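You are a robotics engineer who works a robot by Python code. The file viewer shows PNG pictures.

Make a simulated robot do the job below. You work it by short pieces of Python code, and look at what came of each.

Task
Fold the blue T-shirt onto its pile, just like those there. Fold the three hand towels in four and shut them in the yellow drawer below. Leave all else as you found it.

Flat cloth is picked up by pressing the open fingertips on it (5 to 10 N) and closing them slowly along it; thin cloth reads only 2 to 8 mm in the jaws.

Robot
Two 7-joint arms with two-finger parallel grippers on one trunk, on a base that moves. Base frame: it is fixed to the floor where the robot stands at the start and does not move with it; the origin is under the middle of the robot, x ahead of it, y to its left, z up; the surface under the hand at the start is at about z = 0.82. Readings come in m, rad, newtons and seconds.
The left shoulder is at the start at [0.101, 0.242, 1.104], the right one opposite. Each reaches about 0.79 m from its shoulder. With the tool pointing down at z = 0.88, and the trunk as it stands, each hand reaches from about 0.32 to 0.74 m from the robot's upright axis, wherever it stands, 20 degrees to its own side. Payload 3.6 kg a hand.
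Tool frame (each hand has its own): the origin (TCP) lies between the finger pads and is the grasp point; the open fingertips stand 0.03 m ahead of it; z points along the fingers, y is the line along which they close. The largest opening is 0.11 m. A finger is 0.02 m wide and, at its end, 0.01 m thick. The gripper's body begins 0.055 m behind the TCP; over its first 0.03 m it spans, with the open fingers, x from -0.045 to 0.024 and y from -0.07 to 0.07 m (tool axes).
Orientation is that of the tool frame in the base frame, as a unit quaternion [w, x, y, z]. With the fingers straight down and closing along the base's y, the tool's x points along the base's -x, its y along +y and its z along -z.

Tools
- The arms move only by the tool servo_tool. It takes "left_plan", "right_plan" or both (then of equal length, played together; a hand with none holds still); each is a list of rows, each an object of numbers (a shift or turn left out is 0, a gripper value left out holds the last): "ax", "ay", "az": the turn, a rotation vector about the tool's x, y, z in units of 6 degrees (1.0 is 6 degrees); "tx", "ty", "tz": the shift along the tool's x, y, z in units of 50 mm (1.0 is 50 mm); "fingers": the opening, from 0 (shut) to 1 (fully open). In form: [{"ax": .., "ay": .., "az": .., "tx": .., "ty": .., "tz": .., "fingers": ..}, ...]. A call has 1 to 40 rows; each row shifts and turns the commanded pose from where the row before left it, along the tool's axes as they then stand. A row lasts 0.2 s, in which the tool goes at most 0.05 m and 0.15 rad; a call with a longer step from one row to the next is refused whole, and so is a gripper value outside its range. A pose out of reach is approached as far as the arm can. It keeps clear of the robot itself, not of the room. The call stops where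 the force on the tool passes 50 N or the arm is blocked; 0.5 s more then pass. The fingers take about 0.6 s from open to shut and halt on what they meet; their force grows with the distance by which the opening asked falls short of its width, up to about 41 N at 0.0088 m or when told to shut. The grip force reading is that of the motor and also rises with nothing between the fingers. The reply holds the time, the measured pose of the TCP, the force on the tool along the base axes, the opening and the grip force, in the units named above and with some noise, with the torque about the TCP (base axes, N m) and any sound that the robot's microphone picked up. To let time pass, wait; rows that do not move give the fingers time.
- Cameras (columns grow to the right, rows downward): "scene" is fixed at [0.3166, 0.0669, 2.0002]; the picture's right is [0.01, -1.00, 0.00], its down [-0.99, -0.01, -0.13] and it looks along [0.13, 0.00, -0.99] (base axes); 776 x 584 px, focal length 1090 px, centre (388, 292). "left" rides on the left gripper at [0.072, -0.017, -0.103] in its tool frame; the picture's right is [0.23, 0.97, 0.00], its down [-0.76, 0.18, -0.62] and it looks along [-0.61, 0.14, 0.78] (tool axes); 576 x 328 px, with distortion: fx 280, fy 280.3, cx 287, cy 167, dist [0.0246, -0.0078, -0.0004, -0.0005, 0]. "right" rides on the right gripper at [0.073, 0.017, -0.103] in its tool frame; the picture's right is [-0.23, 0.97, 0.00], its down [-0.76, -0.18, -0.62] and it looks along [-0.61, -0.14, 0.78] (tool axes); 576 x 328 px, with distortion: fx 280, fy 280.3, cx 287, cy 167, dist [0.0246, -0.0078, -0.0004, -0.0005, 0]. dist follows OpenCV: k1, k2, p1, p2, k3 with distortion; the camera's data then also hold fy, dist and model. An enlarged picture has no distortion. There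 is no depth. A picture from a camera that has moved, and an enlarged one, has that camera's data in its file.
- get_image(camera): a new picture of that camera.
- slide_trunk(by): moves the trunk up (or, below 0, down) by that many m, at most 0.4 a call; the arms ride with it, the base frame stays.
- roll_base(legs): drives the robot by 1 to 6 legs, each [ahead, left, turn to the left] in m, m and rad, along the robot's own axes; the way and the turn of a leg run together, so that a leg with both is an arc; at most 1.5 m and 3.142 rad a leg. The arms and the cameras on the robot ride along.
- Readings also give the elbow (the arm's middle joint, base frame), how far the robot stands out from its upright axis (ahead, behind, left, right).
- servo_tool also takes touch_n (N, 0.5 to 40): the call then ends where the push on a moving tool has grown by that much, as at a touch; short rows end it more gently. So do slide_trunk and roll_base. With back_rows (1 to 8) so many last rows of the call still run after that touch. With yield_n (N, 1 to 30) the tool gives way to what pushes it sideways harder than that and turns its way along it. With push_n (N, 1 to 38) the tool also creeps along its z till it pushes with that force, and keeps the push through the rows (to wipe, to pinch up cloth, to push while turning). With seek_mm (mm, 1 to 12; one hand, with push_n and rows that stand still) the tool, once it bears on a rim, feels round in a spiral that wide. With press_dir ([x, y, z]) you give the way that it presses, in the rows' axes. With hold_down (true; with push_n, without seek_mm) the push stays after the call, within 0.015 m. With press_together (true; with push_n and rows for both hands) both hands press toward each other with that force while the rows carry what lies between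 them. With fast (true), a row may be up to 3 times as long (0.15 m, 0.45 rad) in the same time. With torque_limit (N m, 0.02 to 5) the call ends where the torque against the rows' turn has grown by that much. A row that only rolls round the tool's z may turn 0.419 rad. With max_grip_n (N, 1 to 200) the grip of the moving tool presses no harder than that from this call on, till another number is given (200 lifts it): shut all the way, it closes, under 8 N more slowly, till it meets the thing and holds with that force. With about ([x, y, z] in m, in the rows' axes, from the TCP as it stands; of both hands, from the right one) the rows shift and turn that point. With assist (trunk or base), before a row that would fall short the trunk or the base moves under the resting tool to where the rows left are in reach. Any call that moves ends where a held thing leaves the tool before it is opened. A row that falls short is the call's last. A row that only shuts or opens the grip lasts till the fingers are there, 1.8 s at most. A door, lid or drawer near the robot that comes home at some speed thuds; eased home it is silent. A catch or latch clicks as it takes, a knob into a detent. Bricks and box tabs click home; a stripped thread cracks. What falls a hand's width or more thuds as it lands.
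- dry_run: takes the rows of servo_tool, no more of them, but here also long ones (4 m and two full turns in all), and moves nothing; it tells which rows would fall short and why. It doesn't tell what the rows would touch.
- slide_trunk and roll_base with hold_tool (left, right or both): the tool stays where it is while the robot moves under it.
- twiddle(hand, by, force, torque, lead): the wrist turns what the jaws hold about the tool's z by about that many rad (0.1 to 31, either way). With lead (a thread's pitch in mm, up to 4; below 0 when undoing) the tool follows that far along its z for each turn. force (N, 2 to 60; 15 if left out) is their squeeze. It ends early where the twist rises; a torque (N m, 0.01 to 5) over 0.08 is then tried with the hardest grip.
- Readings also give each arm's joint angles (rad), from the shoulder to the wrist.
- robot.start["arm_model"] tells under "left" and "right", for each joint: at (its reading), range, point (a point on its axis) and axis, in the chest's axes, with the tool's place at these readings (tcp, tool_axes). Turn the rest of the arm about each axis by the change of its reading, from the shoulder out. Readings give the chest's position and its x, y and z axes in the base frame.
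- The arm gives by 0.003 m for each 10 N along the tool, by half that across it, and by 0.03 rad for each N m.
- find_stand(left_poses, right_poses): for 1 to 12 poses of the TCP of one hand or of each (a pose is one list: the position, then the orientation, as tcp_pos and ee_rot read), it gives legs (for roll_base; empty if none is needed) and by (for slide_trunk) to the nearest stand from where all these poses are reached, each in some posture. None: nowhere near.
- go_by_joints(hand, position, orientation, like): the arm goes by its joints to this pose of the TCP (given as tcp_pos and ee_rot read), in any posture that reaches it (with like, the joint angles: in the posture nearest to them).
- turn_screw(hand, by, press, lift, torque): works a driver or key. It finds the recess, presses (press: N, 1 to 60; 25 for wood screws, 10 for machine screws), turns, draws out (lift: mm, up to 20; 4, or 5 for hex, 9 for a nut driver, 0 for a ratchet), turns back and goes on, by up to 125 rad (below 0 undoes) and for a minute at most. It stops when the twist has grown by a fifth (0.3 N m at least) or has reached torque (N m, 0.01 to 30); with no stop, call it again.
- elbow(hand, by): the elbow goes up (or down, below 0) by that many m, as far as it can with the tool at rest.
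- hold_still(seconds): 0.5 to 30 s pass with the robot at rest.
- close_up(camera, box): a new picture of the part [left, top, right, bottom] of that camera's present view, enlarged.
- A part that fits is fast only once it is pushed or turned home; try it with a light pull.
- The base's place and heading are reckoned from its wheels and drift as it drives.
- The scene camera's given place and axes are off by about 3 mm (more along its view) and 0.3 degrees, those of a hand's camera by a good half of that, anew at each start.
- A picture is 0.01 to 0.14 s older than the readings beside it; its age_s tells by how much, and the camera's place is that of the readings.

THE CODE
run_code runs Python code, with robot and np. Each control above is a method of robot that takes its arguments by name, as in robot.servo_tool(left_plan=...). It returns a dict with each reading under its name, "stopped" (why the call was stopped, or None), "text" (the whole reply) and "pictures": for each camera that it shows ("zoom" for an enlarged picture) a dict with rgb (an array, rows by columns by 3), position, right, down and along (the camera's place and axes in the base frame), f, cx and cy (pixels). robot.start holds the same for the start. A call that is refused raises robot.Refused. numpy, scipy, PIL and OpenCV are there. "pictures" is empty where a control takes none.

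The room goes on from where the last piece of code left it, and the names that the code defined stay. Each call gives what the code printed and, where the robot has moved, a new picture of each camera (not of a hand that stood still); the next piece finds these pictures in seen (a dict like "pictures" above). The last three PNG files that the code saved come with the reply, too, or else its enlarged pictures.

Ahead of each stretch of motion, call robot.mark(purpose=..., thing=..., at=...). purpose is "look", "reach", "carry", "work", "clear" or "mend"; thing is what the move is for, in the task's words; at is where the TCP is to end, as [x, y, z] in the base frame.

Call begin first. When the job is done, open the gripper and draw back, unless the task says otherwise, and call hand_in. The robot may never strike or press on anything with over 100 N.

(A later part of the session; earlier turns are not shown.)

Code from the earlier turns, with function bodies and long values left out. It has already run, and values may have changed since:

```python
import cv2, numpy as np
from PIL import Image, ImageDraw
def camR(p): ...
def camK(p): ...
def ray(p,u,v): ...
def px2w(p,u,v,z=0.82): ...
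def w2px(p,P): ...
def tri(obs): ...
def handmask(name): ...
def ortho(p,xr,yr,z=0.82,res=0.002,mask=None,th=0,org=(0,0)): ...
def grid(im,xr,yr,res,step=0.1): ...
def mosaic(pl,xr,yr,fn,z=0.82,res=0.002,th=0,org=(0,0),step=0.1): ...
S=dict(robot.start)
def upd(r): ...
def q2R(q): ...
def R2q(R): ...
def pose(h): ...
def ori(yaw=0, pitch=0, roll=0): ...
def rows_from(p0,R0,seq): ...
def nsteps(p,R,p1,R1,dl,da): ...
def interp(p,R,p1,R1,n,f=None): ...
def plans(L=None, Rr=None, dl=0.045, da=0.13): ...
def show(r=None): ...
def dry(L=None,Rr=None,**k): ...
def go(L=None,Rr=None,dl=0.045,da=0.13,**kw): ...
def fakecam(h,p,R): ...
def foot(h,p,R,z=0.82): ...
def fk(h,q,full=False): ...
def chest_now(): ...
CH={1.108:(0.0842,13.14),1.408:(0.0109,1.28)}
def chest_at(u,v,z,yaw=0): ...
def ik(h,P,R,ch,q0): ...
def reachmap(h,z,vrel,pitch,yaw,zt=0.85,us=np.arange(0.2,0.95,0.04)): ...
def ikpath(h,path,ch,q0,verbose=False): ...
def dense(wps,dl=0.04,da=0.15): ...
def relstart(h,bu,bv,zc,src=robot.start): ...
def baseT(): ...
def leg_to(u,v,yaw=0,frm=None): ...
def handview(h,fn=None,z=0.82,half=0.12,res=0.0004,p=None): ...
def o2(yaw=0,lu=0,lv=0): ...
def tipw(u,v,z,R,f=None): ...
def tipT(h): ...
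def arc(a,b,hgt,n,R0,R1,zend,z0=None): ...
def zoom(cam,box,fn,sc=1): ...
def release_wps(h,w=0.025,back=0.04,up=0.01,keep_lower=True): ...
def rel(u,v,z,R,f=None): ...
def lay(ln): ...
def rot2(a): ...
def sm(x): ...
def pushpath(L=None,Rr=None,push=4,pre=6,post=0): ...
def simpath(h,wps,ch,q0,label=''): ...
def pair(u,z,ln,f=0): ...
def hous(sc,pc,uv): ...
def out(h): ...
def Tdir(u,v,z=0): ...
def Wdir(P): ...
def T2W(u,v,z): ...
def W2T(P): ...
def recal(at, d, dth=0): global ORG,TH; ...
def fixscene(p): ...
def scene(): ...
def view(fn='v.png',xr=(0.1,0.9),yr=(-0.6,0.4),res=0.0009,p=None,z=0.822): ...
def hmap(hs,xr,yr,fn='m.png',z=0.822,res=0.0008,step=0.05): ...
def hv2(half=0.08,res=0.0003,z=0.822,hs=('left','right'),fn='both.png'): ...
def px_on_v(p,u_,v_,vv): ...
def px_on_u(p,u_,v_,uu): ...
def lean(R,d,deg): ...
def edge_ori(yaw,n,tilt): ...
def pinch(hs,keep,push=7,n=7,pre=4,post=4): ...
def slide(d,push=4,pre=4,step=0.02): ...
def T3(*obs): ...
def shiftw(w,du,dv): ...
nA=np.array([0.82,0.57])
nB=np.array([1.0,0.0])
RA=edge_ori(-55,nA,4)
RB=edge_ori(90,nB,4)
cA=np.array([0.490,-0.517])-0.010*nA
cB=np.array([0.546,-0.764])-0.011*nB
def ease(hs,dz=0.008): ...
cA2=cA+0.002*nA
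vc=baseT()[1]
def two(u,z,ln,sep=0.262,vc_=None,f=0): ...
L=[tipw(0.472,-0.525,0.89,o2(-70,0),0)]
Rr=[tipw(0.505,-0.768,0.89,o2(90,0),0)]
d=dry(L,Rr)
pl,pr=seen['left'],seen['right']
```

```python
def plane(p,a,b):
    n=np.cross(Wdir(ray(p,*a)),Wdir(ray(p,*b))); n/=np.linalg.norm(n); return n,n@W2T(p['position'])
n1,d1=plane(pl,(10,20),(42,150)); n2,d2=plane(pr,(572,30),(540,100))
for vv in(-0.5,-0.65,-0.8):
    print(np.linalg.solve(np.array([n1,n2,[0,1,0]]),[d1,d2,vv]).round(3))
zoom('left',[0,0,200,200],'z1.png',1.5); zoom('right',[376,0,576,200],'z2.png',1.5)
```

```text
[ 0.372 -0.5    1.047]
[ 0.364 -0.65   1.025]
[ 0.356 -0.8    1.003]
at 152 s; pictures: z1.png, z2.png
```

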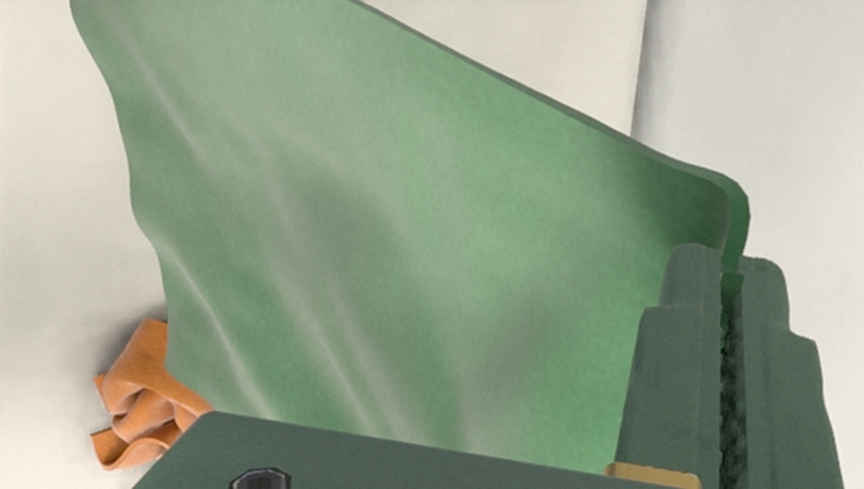

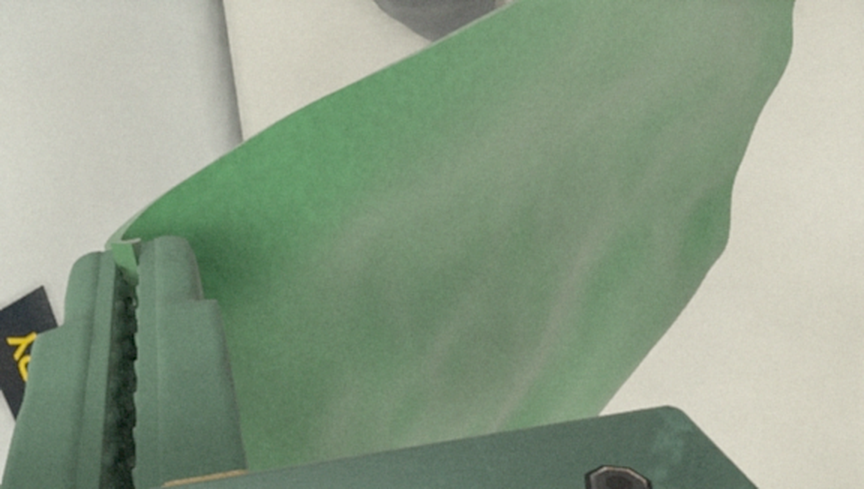

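```python
ZL=robot.close_up(camera='left',box=[0,0,200,200])['pictures']['zoom']; ZR=robot.close_up(camera='right',box=[376,0,576,200])['pictures']['zoom']
print(px_on_v(ZL,168/1.5,368/1.5,-0.79).round(3),px_on_u(ZL,168/1.5,368/1.5,0.395).round(3),px_on_u(ZL,72/1.5,5/1.5,0.395).round(3))
print(px_on_v(ZR,727/1.5,245/1.5,-0.505).round(3),px_on_u(ZR,727/1.5,245/1.5,0.395).round(3),px_on_u(ZR,793/1.5,5/1.5,0.395).round(3))
Image.fromarray(np.hstack([robot.get_image(camera=h)['pictures'][h]['rgb'] for h in('left','right')])).save('both.png')
```

```text
[ 0.386 -0.79   0.983] [ 0.395 -0.821  0.941] [ 0.395 -0.571  0.982]
[ 0.423 -0.505  0.828] [ 0.395 -0.575  0.958] [ 0.395 -0.716  0.972]
at 152 s; pictures: both.png
```

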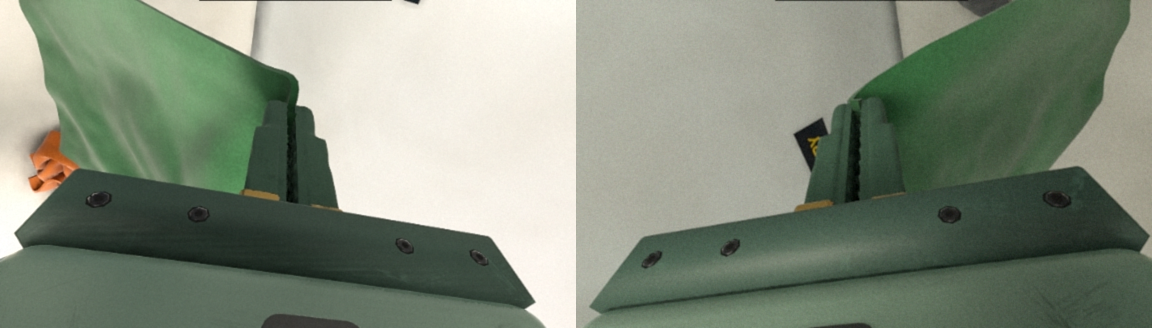

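```python
r=upd(robot.roll_base(legs=[leg_to(-0.195,0.03,0)])); print(baseT(),tipT('left'),tipT('right'))
vc=(tipT('left')[1]+tipT('right')[1])/2
path=[(0.20,1.35,40),(0.145,1.28,28),(0.145,1.215,22),(0.25,1.19,24),(0.38,1.12,28),(0.48,1.045,34),(0.55,0.98,40)]
W=[two(*p,sep=0.264) for p in path]; L=[w[0] for w in W]; Rr=[w[1] for w in W]
d=dry(L,Rr,dl=0.035); view()
```

```text
[-0.1888  0.0352 -0.7433] [0.2795 0.1611 1.3895] [ 0.2756 -0.0981  1.3891]
24 rows: every row is in reach
at 158 s; pictures: scene, right, left, v.png
```

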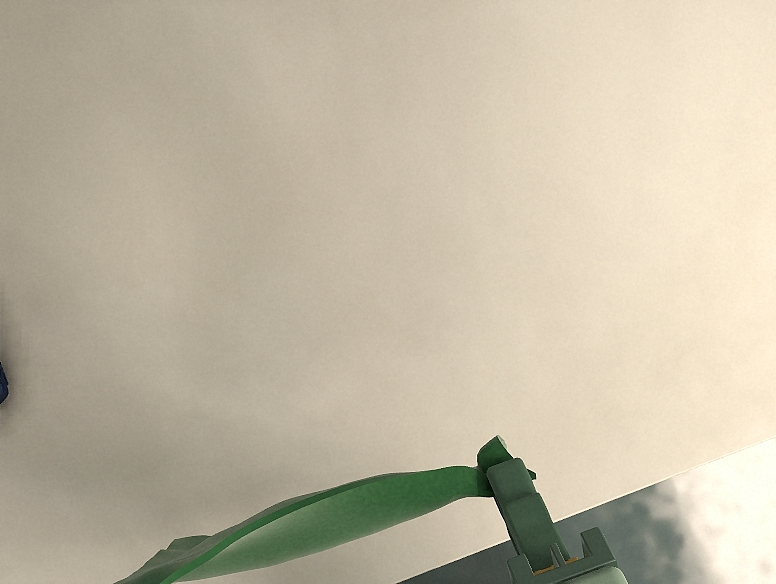

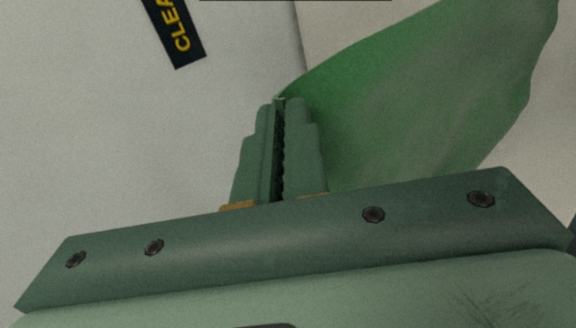

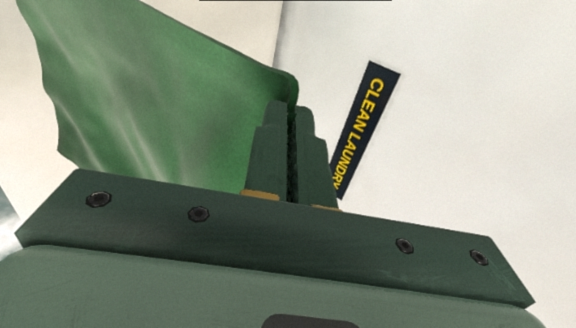

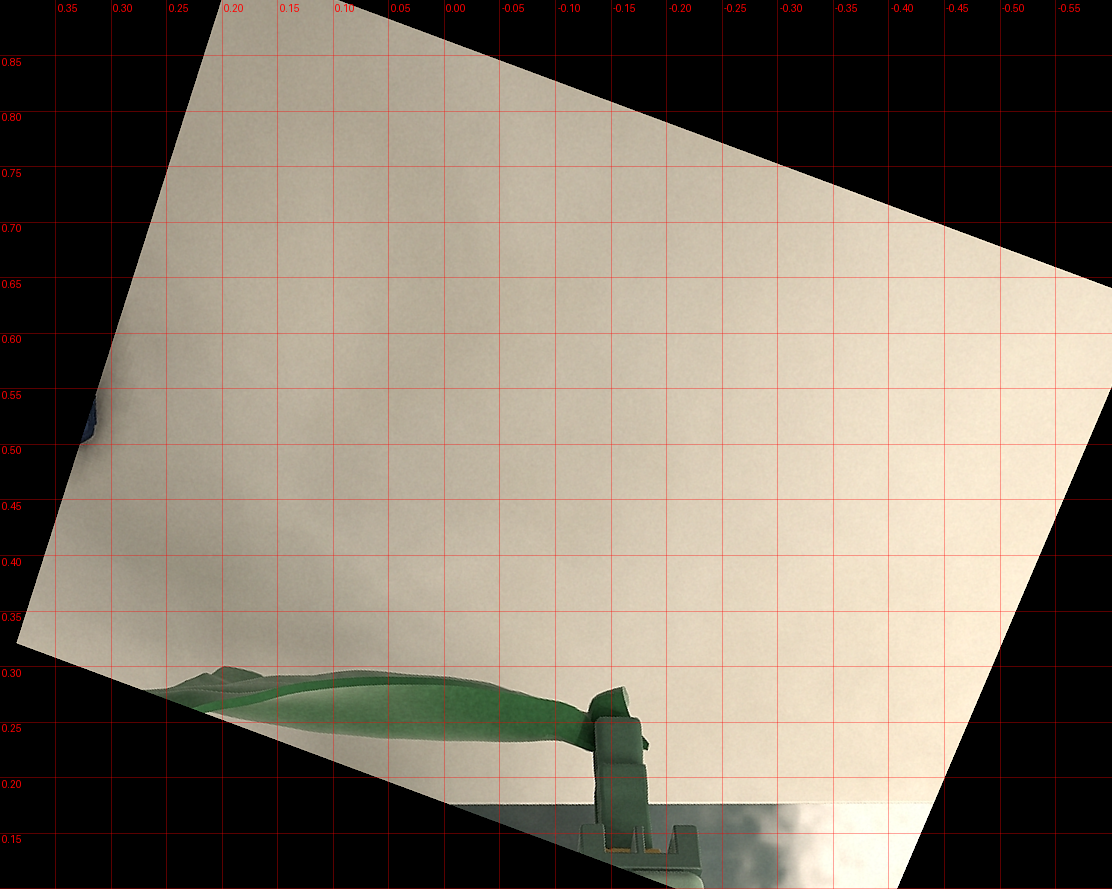

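```python
robot.mark(purpose='work',thing='green hand towel, lay it flat',at=list(L[-1][0]))
r=go(L,Rr,dl=0.035); show(); view(); pl=hmap(['left','right'],(0.1,0.7),(-0.3,0.35),res=0.0007)
```

```text
left T [0.5303 0.1634 1.0026] z [ 0.64  0.   -0.77] fw [-0. -1. -0.] w 0.0025 g 39.3 F [0.8, 0.3, -0.7]
right T [ 0.5306 -0.1002  1.0025] z [ 0.64  0.   -0.77] fw [-0.  1.  0.] w 0.0032 g 40.8 F [0.7, 0.4, 0.0]
t 163.8 stopped None base [-0.1915, -0.0339, 0.371] trunk [-0.325, 0.438]
at 164 s; pictures: scene, right, left, v.png, m.png
```

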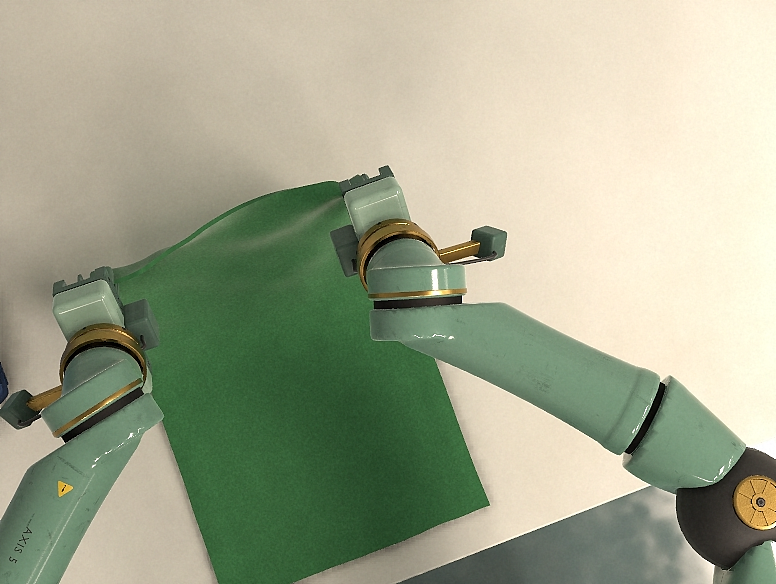

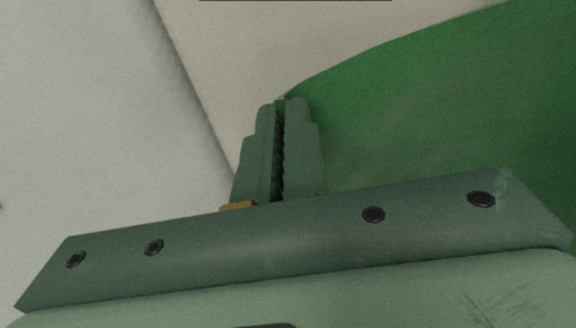

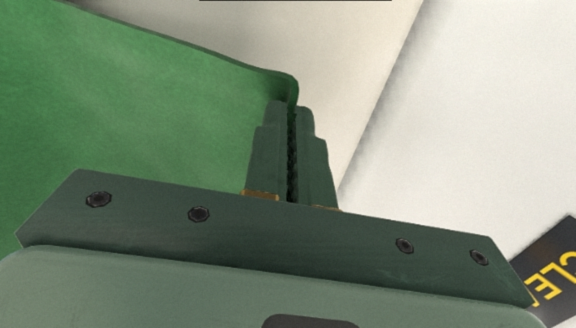

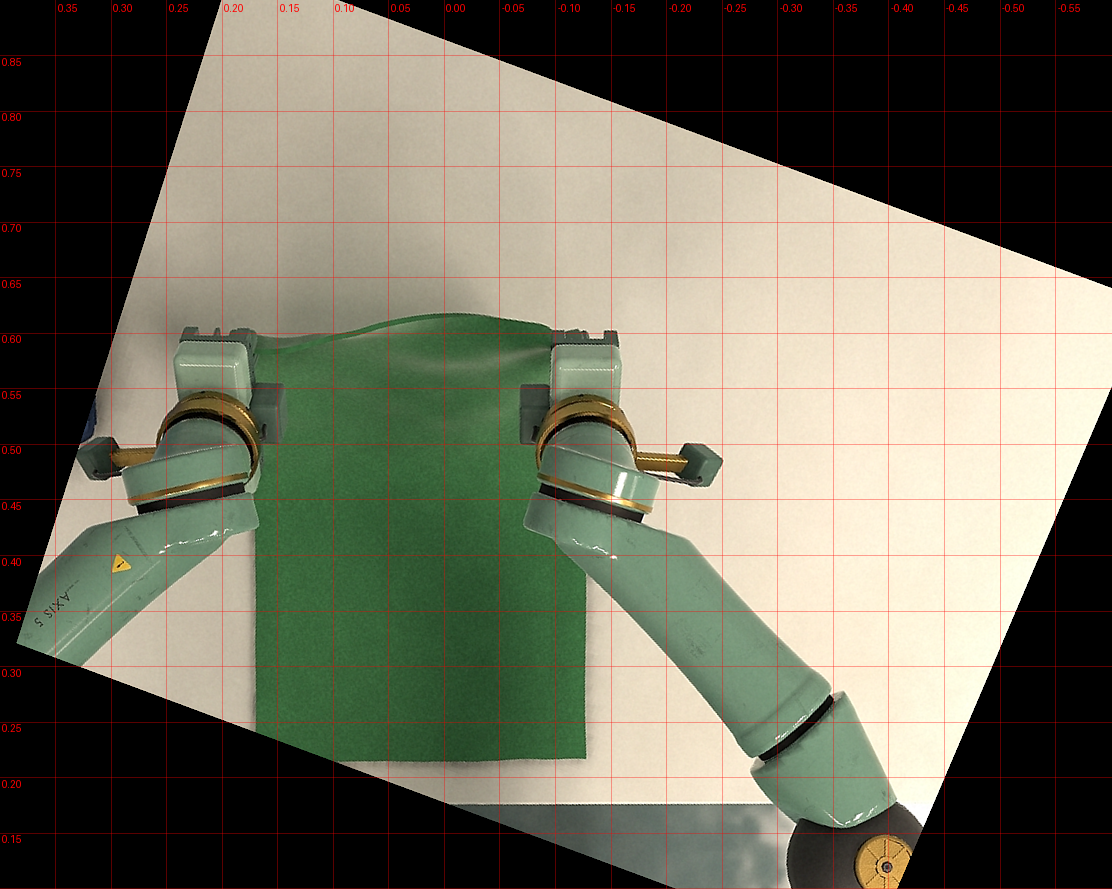

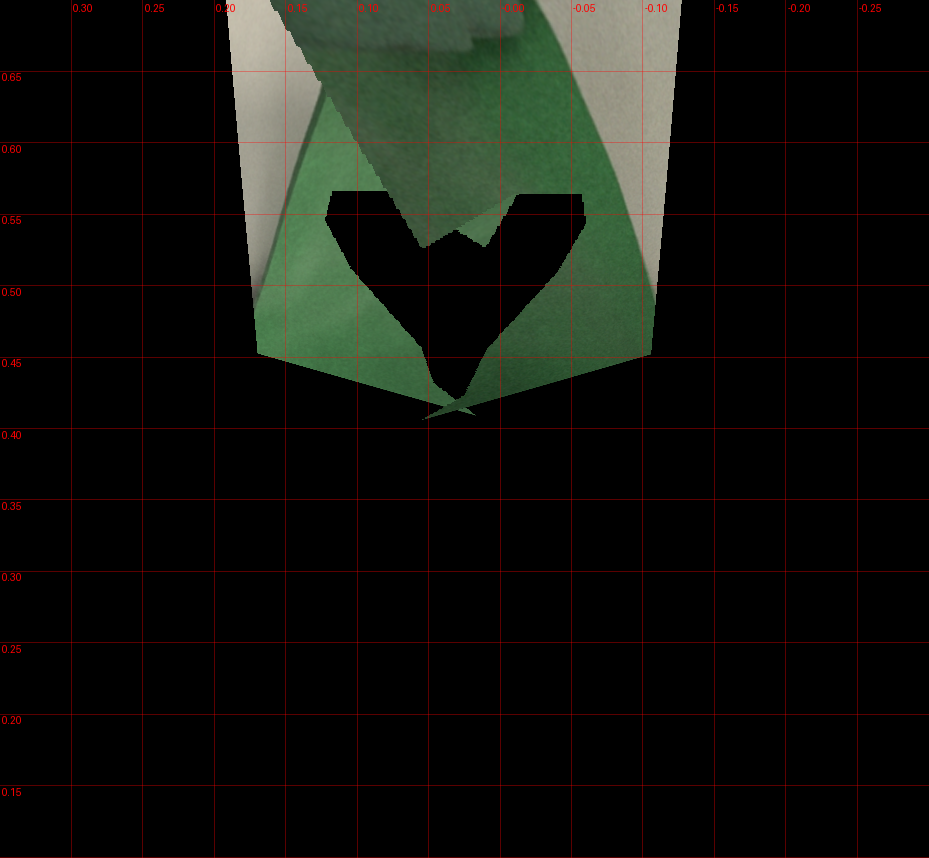

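```python
def drift(sc,h,uv):
    sc=fixscene(sc); P,R=pose(h); c=fakecam(h,P,R); c=np.array(c['position'])-np.array(c['along'])*0.012
    d=(W2T(px2w(sc,*uv,c[2]))-W2T(c))[:2]-np.array([0.001,0.006])*0
    print(h,'at',W2T(c)[:2].round(3),'scene-odo',d.round(4)); return W2T(c)[:2],d
a1,d1=drift(seen['scene'],'right',(489,242)); a2,d2=drift(seen['scene'],'left',(17,409))
```

```text
right at [ 0.444 -0.181] scene-odo [ 0.003  -0.0094]
left at [0.444 0.243] scene-odo [ 0.0086 -0.0084]
at 164 s; pictures: none, as the robot has not moved
```

```python
recal((0.444,0.03),(0.005,-0.009),0); print(tipT('left'),tipT('right'))
vc=0.022
robot.mark(purpose='work',thing='green hand towel, first fold',at=list(T2W(0.22,0.155,0.86)))
path=[(0.47,0.975,38),(0.38,0.955,36),(0.305,0.912,36),(0.258,0.868,38),(0.236,0.838,40)]
W=[two(*p,sep=0.267) for p in path]; L=[w[0] for w in W]; Rr=[w[1] for w in W]
d=dry(L,Rr,dl=0.035)
if 'every row' in d['text']:
    r=go(L,Rr,dl=0.035); show(); view()
```

```text
[0.5545 0.1545 0.9796] [ 0.5549 -0.1092  0.9795]
13 rows: every row is in reach
left T [0.2166 0.1547 0.8607] z [ 0.64 -0.01 -0.77] fw [-0.   -1.    0.01] w 0.0025 g 39.1 F [0.9, 0.3, -0.5]
right T [ 0.2165 -0.1109  0.8623] z [ 0.64 -0.   -0.77] fw [ 0.  1. -0.] w 0.0032 g 40.6 F [0.6, 0.8, 0.4]
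t 167.1 stopped None base [-0.1915, -0.0339, 0.371] trunk [-0.325, 0.438]
at 167 s; pictures: scene, right, left, v.png
```

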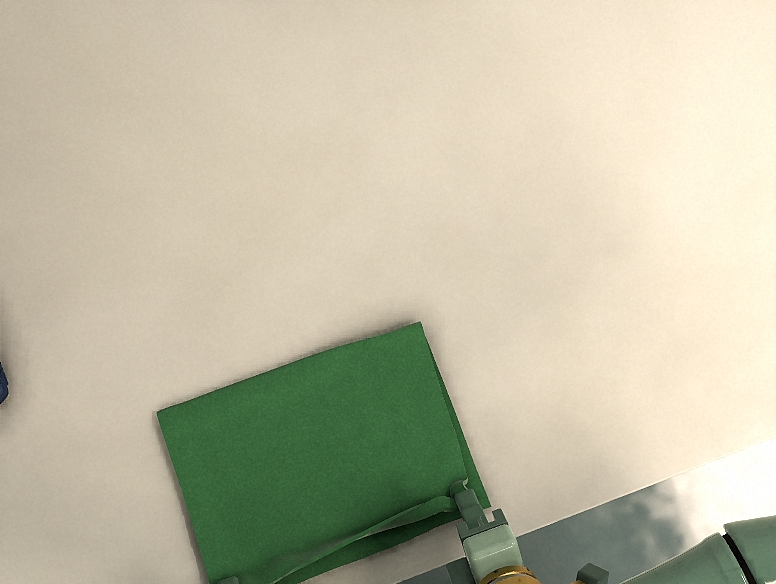

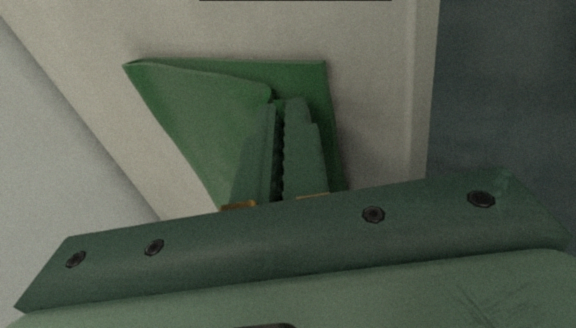

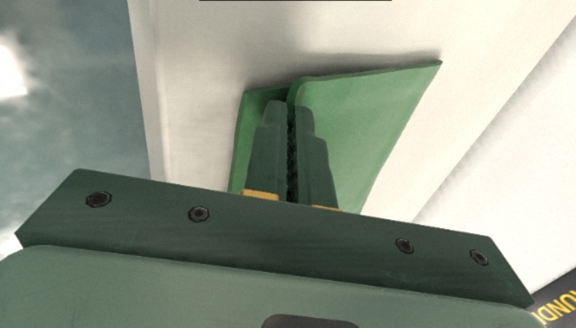

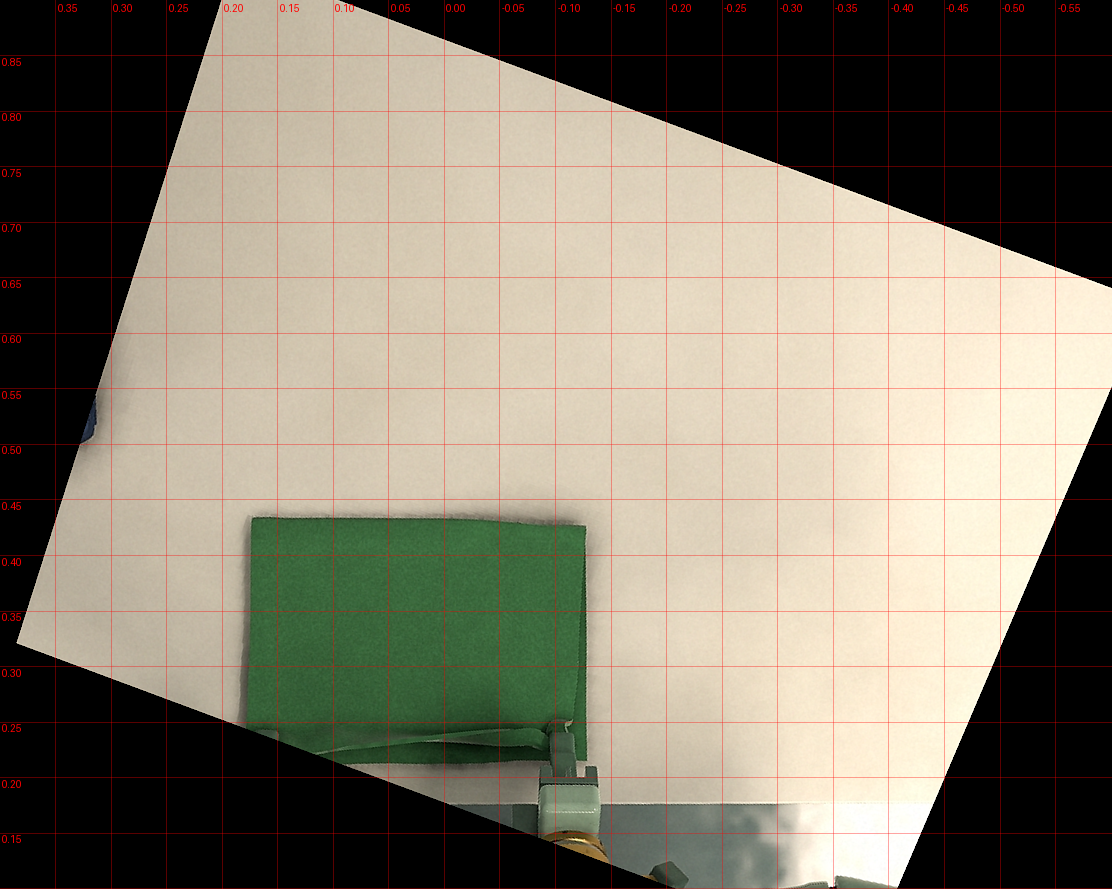

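```python
vc=0.014
a,b_=two(0.234,0.836,40,sep=0.267)
def release_from(P,R,w0=0.003,w=0.028,back=0.04,up=0.01):
    y=R.apply([0,1,0]); y=y if y[2]>0 else -y; dw=(w-w0)/2; f=w/0.11; z=R.apply([0,0,1])
    return [(P+y*dw*0.4,R,f),(P+y*dw,R,f),(P+y*dw-z*0.004,R,f),(P+y*dw-z*back/2+[0,0,up/2],R,f),(P+y*dw-z*back+[0,0,up],R,f)]
b=baseT()
L=[a,a]+release_from(a[0],a[1],back=0.03)+[(T2W(0.25,0.15,0.96),o2(-55,15),0.38),(T2W(b[0]+0.535,b[1]-0.03,0.97),o2(0),0.38)]
Rr=[b_,b_]+release_from(b_[0],b_[1],back=0.03)+[(T2W(0.19,-0.12,0.96),o2(55,15),0.38),(T2W(b[0]+0.352,b[1]-0.03,0.97),o2(0),0.38)]
d=dry(L,Rr)
if 'every row' in d['text']:
    robot.mark(purpose='clear',thing='green hand towel',at=list(L[-1][0]))
    r=go(L,Rr); show(); view()
```

```text
21 rows: every row is in reach
left T [ 0.3517 -0.0037  0.9692] z [ 0.  0. -1.] fw [1. 0. 0.] w 0.0416 g 0.2 F [0.1, 0.3, -0.3]
right T [ 0.1672 -0.0048  0.9693] z [-0. -0. -1.] fw [ 1. -0. -0.] w 0.0421 g 0.0 F [0.7, 0.1, 0.4]
t 172.4 stopped None base [-0.1915, -0.0339, 0.371] trunk [-0.325, 0.438]
at 172 s; pictures: scene, right, left, v.png
```

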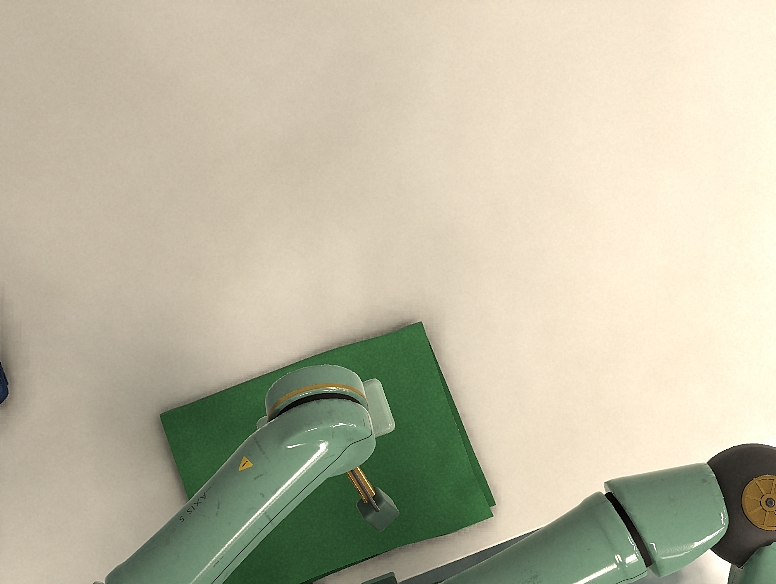

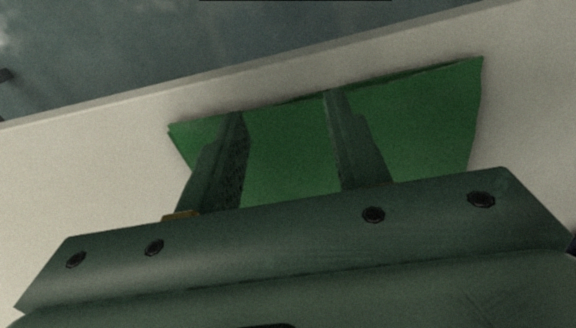

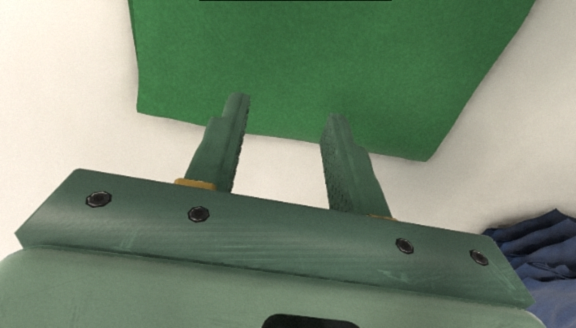

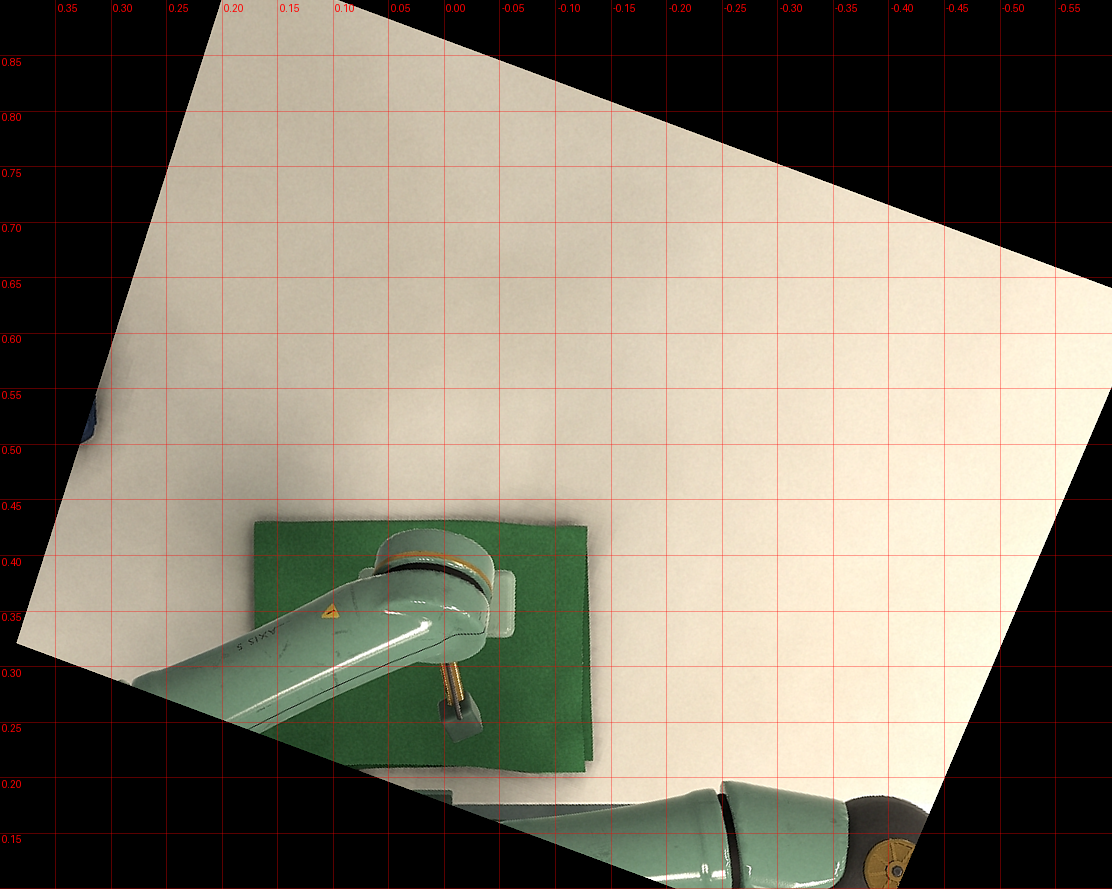

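```python
robot.mark(purpose='reach',thing='green hand towel, right edge',at=list(T2W(0.409,-0.113,0.86)))
r=upd(robot.roll_base(legs=[leg_to(-0.122,-0.085,0)])); print(baseT())
Rg=o2(0,0,6)
L=[tipw(0.409,-0.113,0.845,Rg)]; Rr=[tipw(0.232,-0.118,0.845,Rg)]
d=dry(L+[tipw(0.409,-0.113,0.82,Rg)],Rr+[tipw(0.232,-0.118,0.82,Rg)])
if 'every row' in d['text']:
    r=go(L,Rr); show(); hv2(z=0.825)
```

```text
[-0.1189 -0.0843  0.2881]
4 rows: every row is in reach
left T [ 0.4093 -0.1161  0.8748] z [-0.01  0.11 -0.99] fw [ 1.   -0.   -0.01] w 0.0416 g 0.0 F [0.3, 0.1, -0.2]
right T [ 0.232  -0.1219  0.8748] z [-0.    0.11 -0.99] fw [ 1.  0. -0.] w 0.0421 g 0.1 F [0.4, 0.0, 0.9]
t 175.5 stopped None base [-0.0901, -0.1117, 0.389] trunk [-0.324, 0.439]
at 175 s; pictures: scene, right, left, both.png
```

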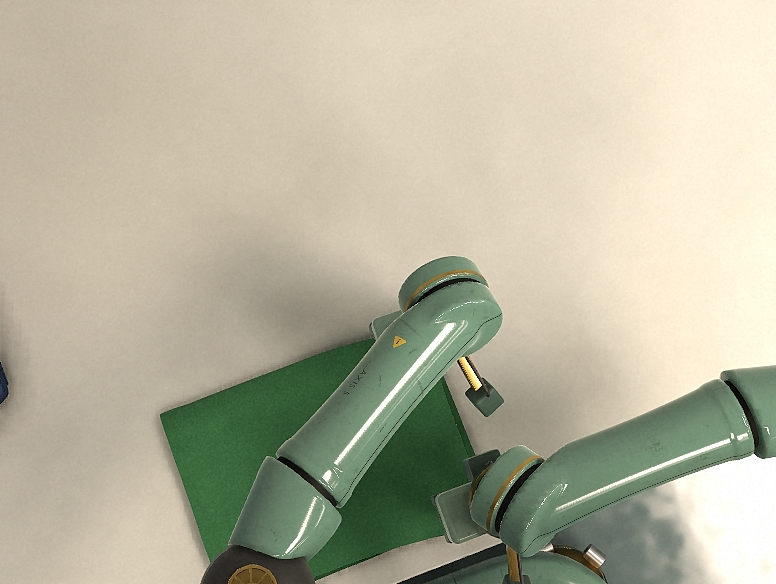

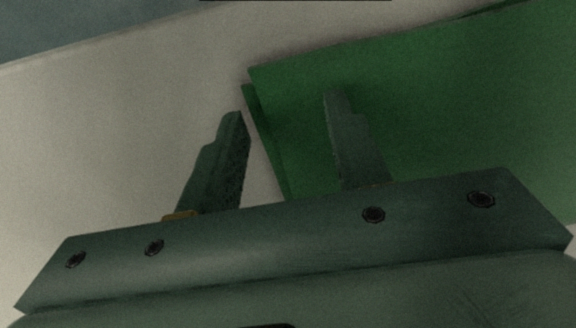

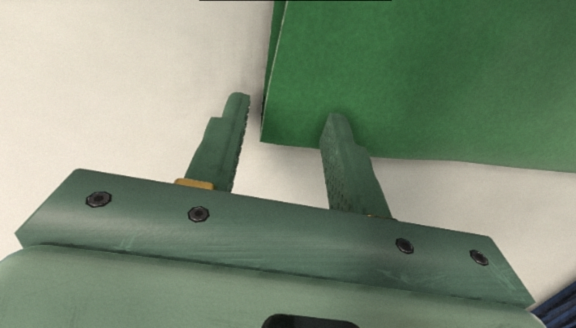

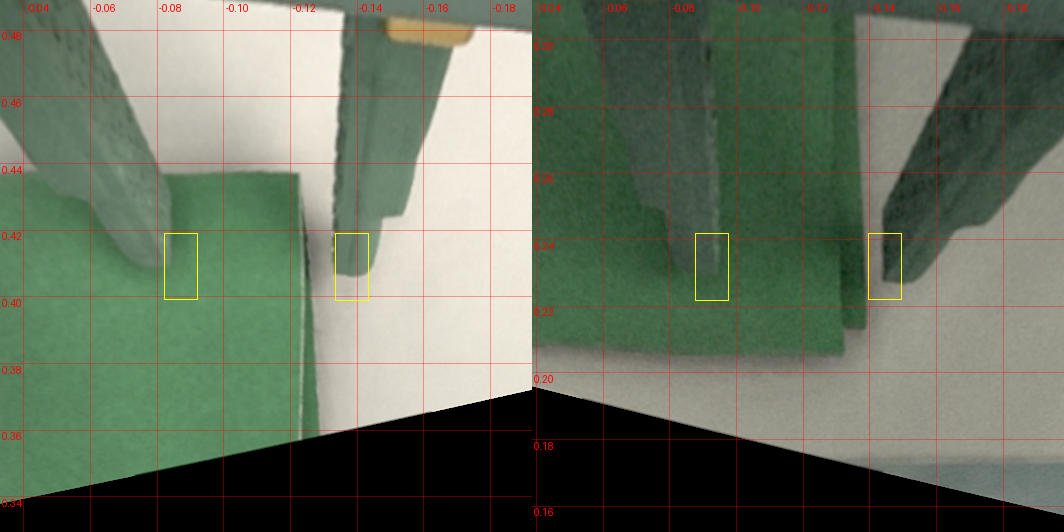

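```python
r=go([tipw(0.412,-0.112,0.832,Rg)],[tipw(0.232,-0.122,0.832,Rg)])
r=pinch(['left','right'],{'left':(0,1),'right':(0,1)},n=8); show(); tl,tr=tipT('left'),tipT('right'); print(tl,tr)
r=ease(['left','right']); show()
zoom('left',[180,10,420,180],'z1.png',1.3); zoom('right',[170,10,410,180],'z2.png',1.3)
```

```text
left T [ 0.4116 -0.0978  0.8575] z [ 0.    0.1  -0.99] fw [ 1. -0.  0.] w 0.0071 g 9.4 F [-0.1, -1.1, 6.5]
right T [ 0.2319 -0.1063  0.8545] z [ 0.01  0.1  -0.99] fw [1.   0.   0.01] w 0.0083 g 9.4 F [0.8, -1.4, 9.1]
t 179.8 stopped None base [-0.0901, -0.1117, 0.389] trunk [-0.324, 0.439]
[ 0.4117 -0.0948  0.8277] [ 0.2322 -0.1032  0.8247]
left T [ 0.4124 -0.0963  0.8625] z [ 0.    0.1  -0.99] fw [ 1. -0.  0.] w 0.0071 g 8.7 F [-0.1, 0.0, -0.3]
right T [ 0.2324 -0.1061  0.8603] z [ 0.01  0.1  -0.99] fw [1.   0.   0.01] w 0.0078 g 7.5 F [0.4, 0.3, 0.6]
t 180.8 stopped None base [-0.0901, -0.1116, 0.389] trunk [-0.324, 0.439]
at 181 s; pictures: scene, right, left, z1.png, z2.png
```

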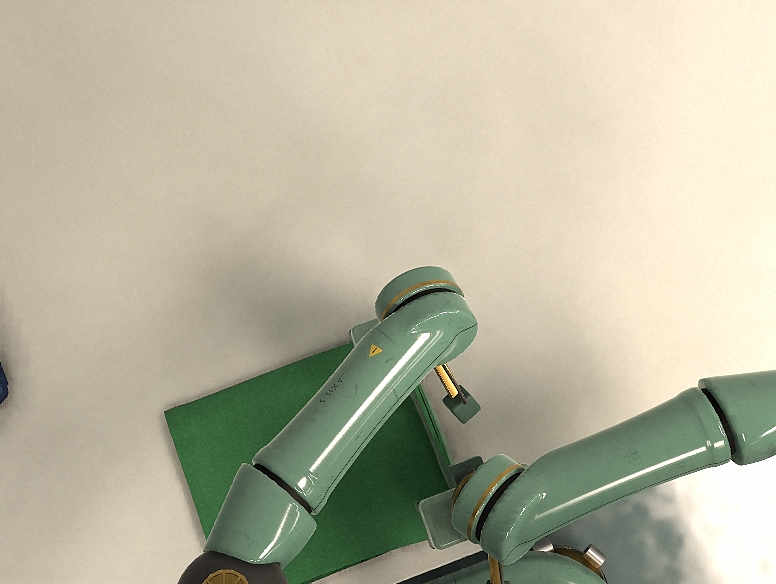

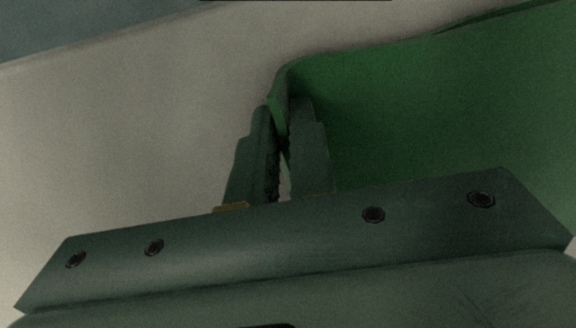

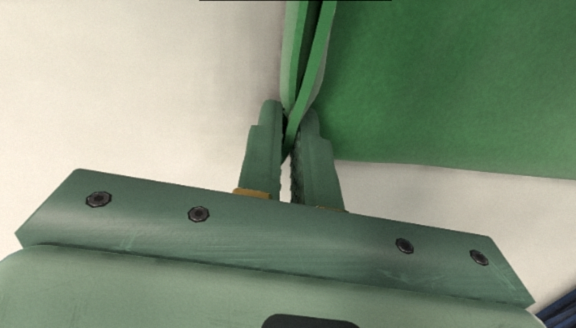

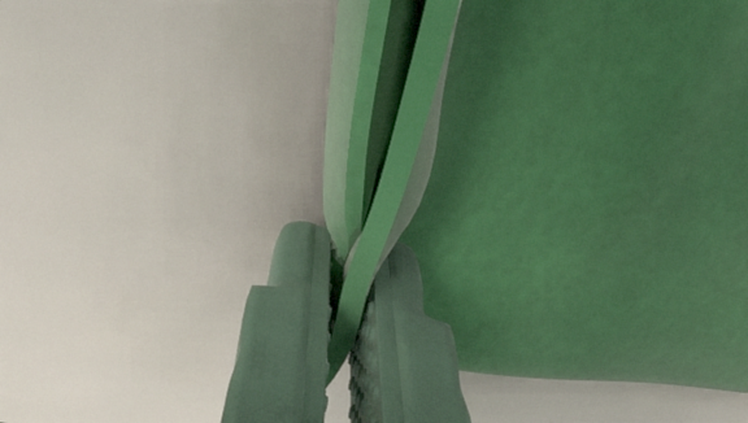

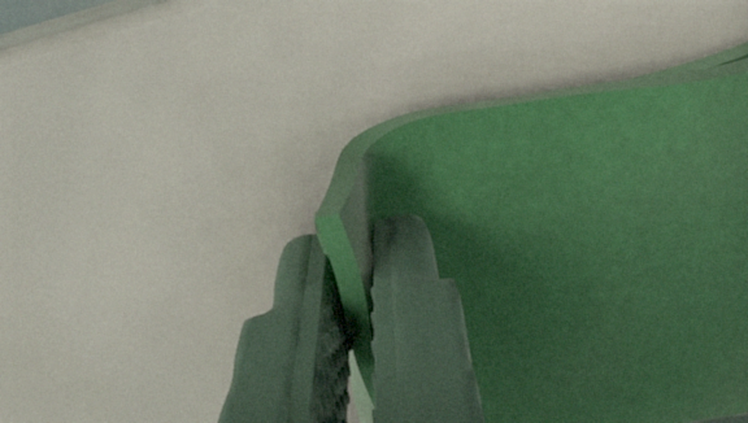

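```python
robot.mark(purpose='work',thing='green hand towel, second fold',at=list(T2W(0.412,0.16,0.865)))
def fold2(tl,tr,endL,endR,ride,zend=0.842):
    up=[(0.004,0.85,2),(0.016,0.872,-5),(0.035,0.885,-12)]
    L=[tipw(tl[0],tl[1]+dv,z,o2(0,0,ln),0) for dv,z,ln in up]; Rr=[tipw(tr[0],tr[1]+dv,z,o2(0,0,ln),0) for dv,z,ln in up]
    r=go(L,Rr); b=baseT()
    r=upd(robot.roll_base(legs=[leg_to(b[0],b[1]+ride,b[2])])); show()
    a,c=tipT('left'),tipT('right')
    for lnE in(-38,-32,-26):
        st=[(0.4,0.876,0.35),(0.75,0.86,0.7),(1.0,zend,1.0)]
        L=[tipw(*(a[:2]+(np.array(endL)-a[:2])*s),z,o2(0,0,-12+(lnE+12)*k),0) for s,z,k in st]
        Rr=[tipw(*(c[:2]+(np.array(endR)-c[:2])*s),z,o2(0,0,-12+(lnE+12)*k),0) for s,z,k in st]
        d=dry(L,Rr)
        if 'every row' in d['text']:
            r=go(L,Rr); print('lean',lnE); break
    show(); print(tipT('left'),tipT('right'))
fold2(tl,tr,(0.413,0.143),(0.232,0.136),0.165); view(); hv2(half=0.1,res=0.0004,z=0.826)
```

```text
left T [0.4106 0.1133 0.9133] z [ 0.   -0.2  -0.98] fw [1. 0. 0.] w 0.0069 g 8.9 F [-0.1, 0.1, -0.3]
right T [0.2321 0.1051 0.9136] z [-0.01 -0.2  -0.98] fw [ 1. -0. -0.] w 0.0078 g 7.1 F [0.9, 0.3, 0.3]
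t 184.5 stopped None base [-0.1536, 0.0416, 0.389] trunk [-0.325, 0.439]
6 rows: every row is in reach
lean -38
left T [0.4125 0.1608 0.8663] z [ 0.   -0.61 -0.79] fw [ 1.  0. -0.] w 0.0071 g 8.2 F [-0.7, -0.7, 0.4]
right T [0.2322 0.1544 0.8656] z [ 0.01 -0.62 -0.79] fw [1. 0. 0.] w 0.0078 g 7.1 F [2.1, 0.7, 1.3]
t 186.2 stopped None base [-0.1535, 0.0412, 0.389] trunk [-0.325, 0.439]
[0.4125 0.1424 0.8426] [0.2324 0.1359 0.842 ]
at 186 s; pictures: scene, right, left, v.png, both.png
```

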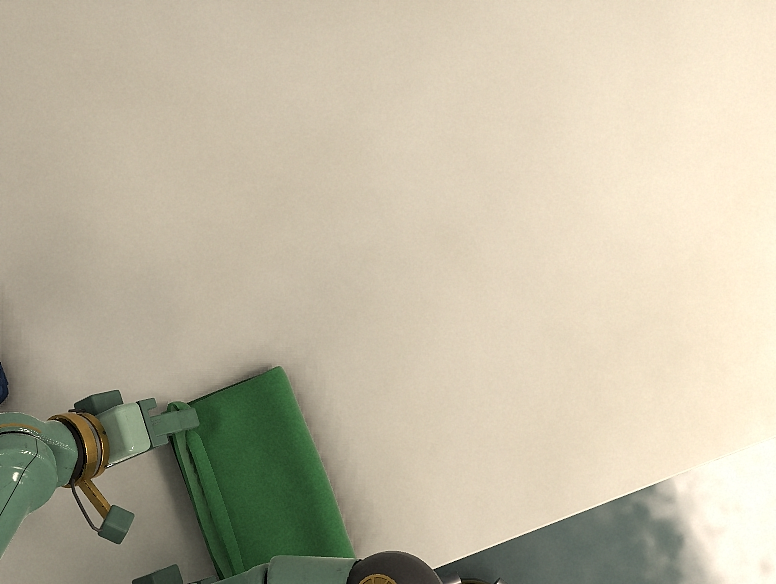

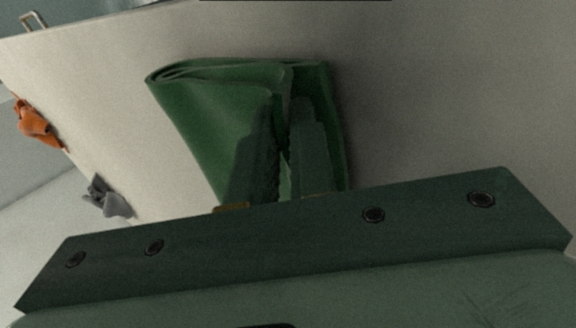

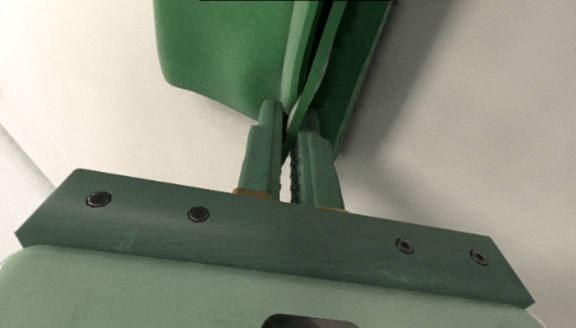

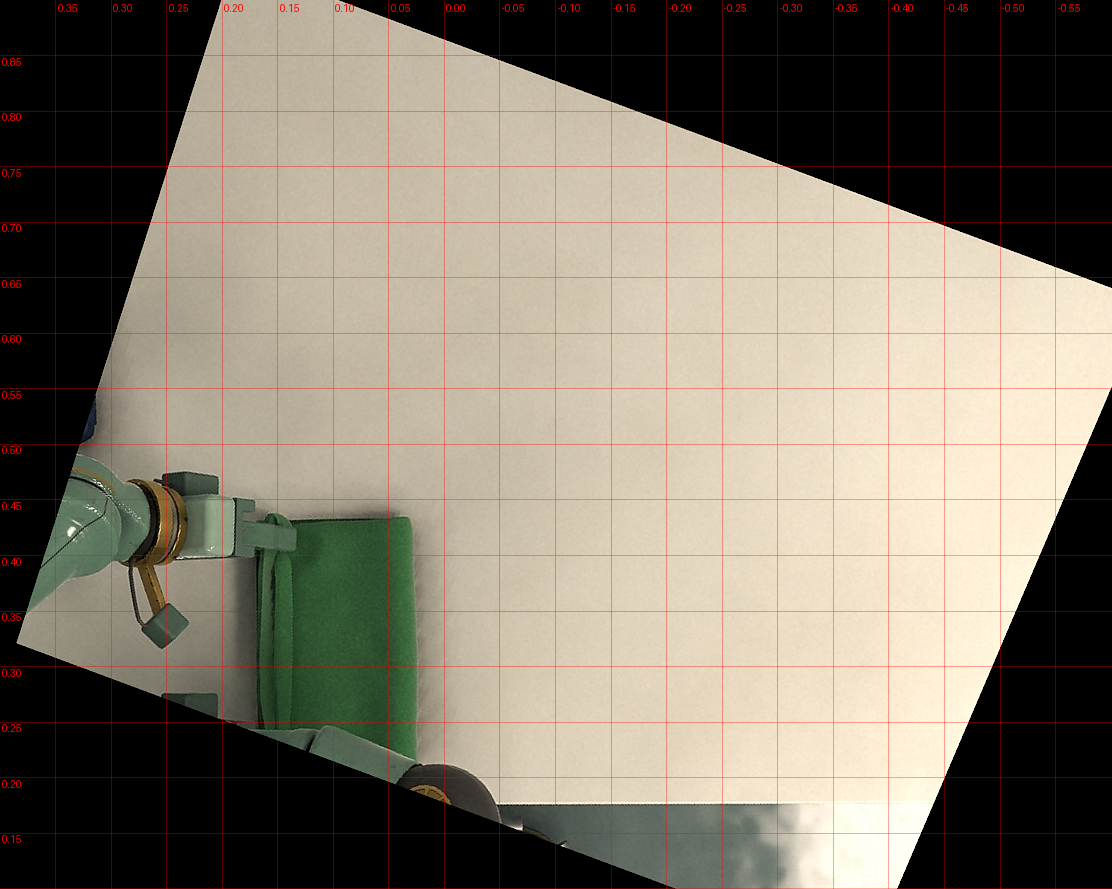

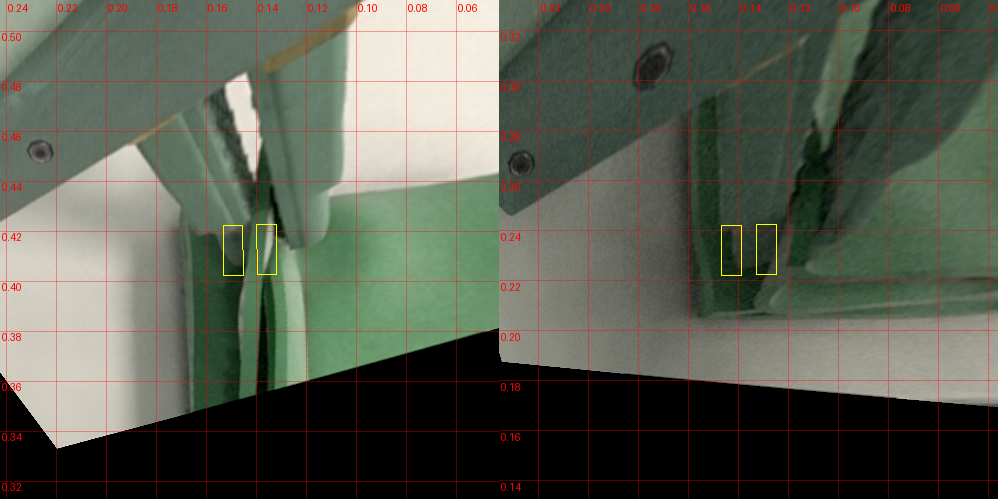

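```python
robot.mark(purpose='clear',thing='green hand towel',at=list(T2W(0.36,0.22,1.12)))
def rel2(h,dv=-0.004):
    P,R=pose(h); return release_from(P+Tdir(0,dv,0.002),R,w0=S[h+'_width'],w=0.03,back=0.035)
b=baseT()
L=rel2('left')+[(T2W(0.40,0.22,0.98),o2(0,0,-15),0.5),(T2W(b[0]+0.42,b[1]+0.17,1.15),o2(0,5),1.0)]
Rr=rel2('right')[:3]+[tipw(0.232,0.14,0.868,o2(0,0,-30)),tipw(0.232,0.15,0.895,o2(0,0,-20)),(T2W(0.24,0.05,0.99),o2(0,0,-5),0.5),(T2W(b[0]+0.50,b[1]-0.12,1.15),o2(0,15),1.0)]
d=dry(L,Rr)
if 'every row' in d['text']:
    r=go(L,Rr); show(); view()
```

```text
17 rows: every row is in reach
left T [0.3    0.2513 1.1492] z [ 0.08 -0.   -1.  ] fw [ 1.   -0.    0.08] w 0.1097 g 0.1 F [0.2, 0.3, -0.3]
right T [ 0.3799 -0.0402  1.1487] z [ 0.25  0.   -0.97] fw [ 0.97 -0.    0.25] w 0.1099 g 0.1 F [0.3, -0.3, 0.3]
t 190.6 stopped None base [-0.1535, 0.0412, 0.389] trunk [-0.325, 0.439]
at 191 s; pictures: scene, right, left, v.png
```

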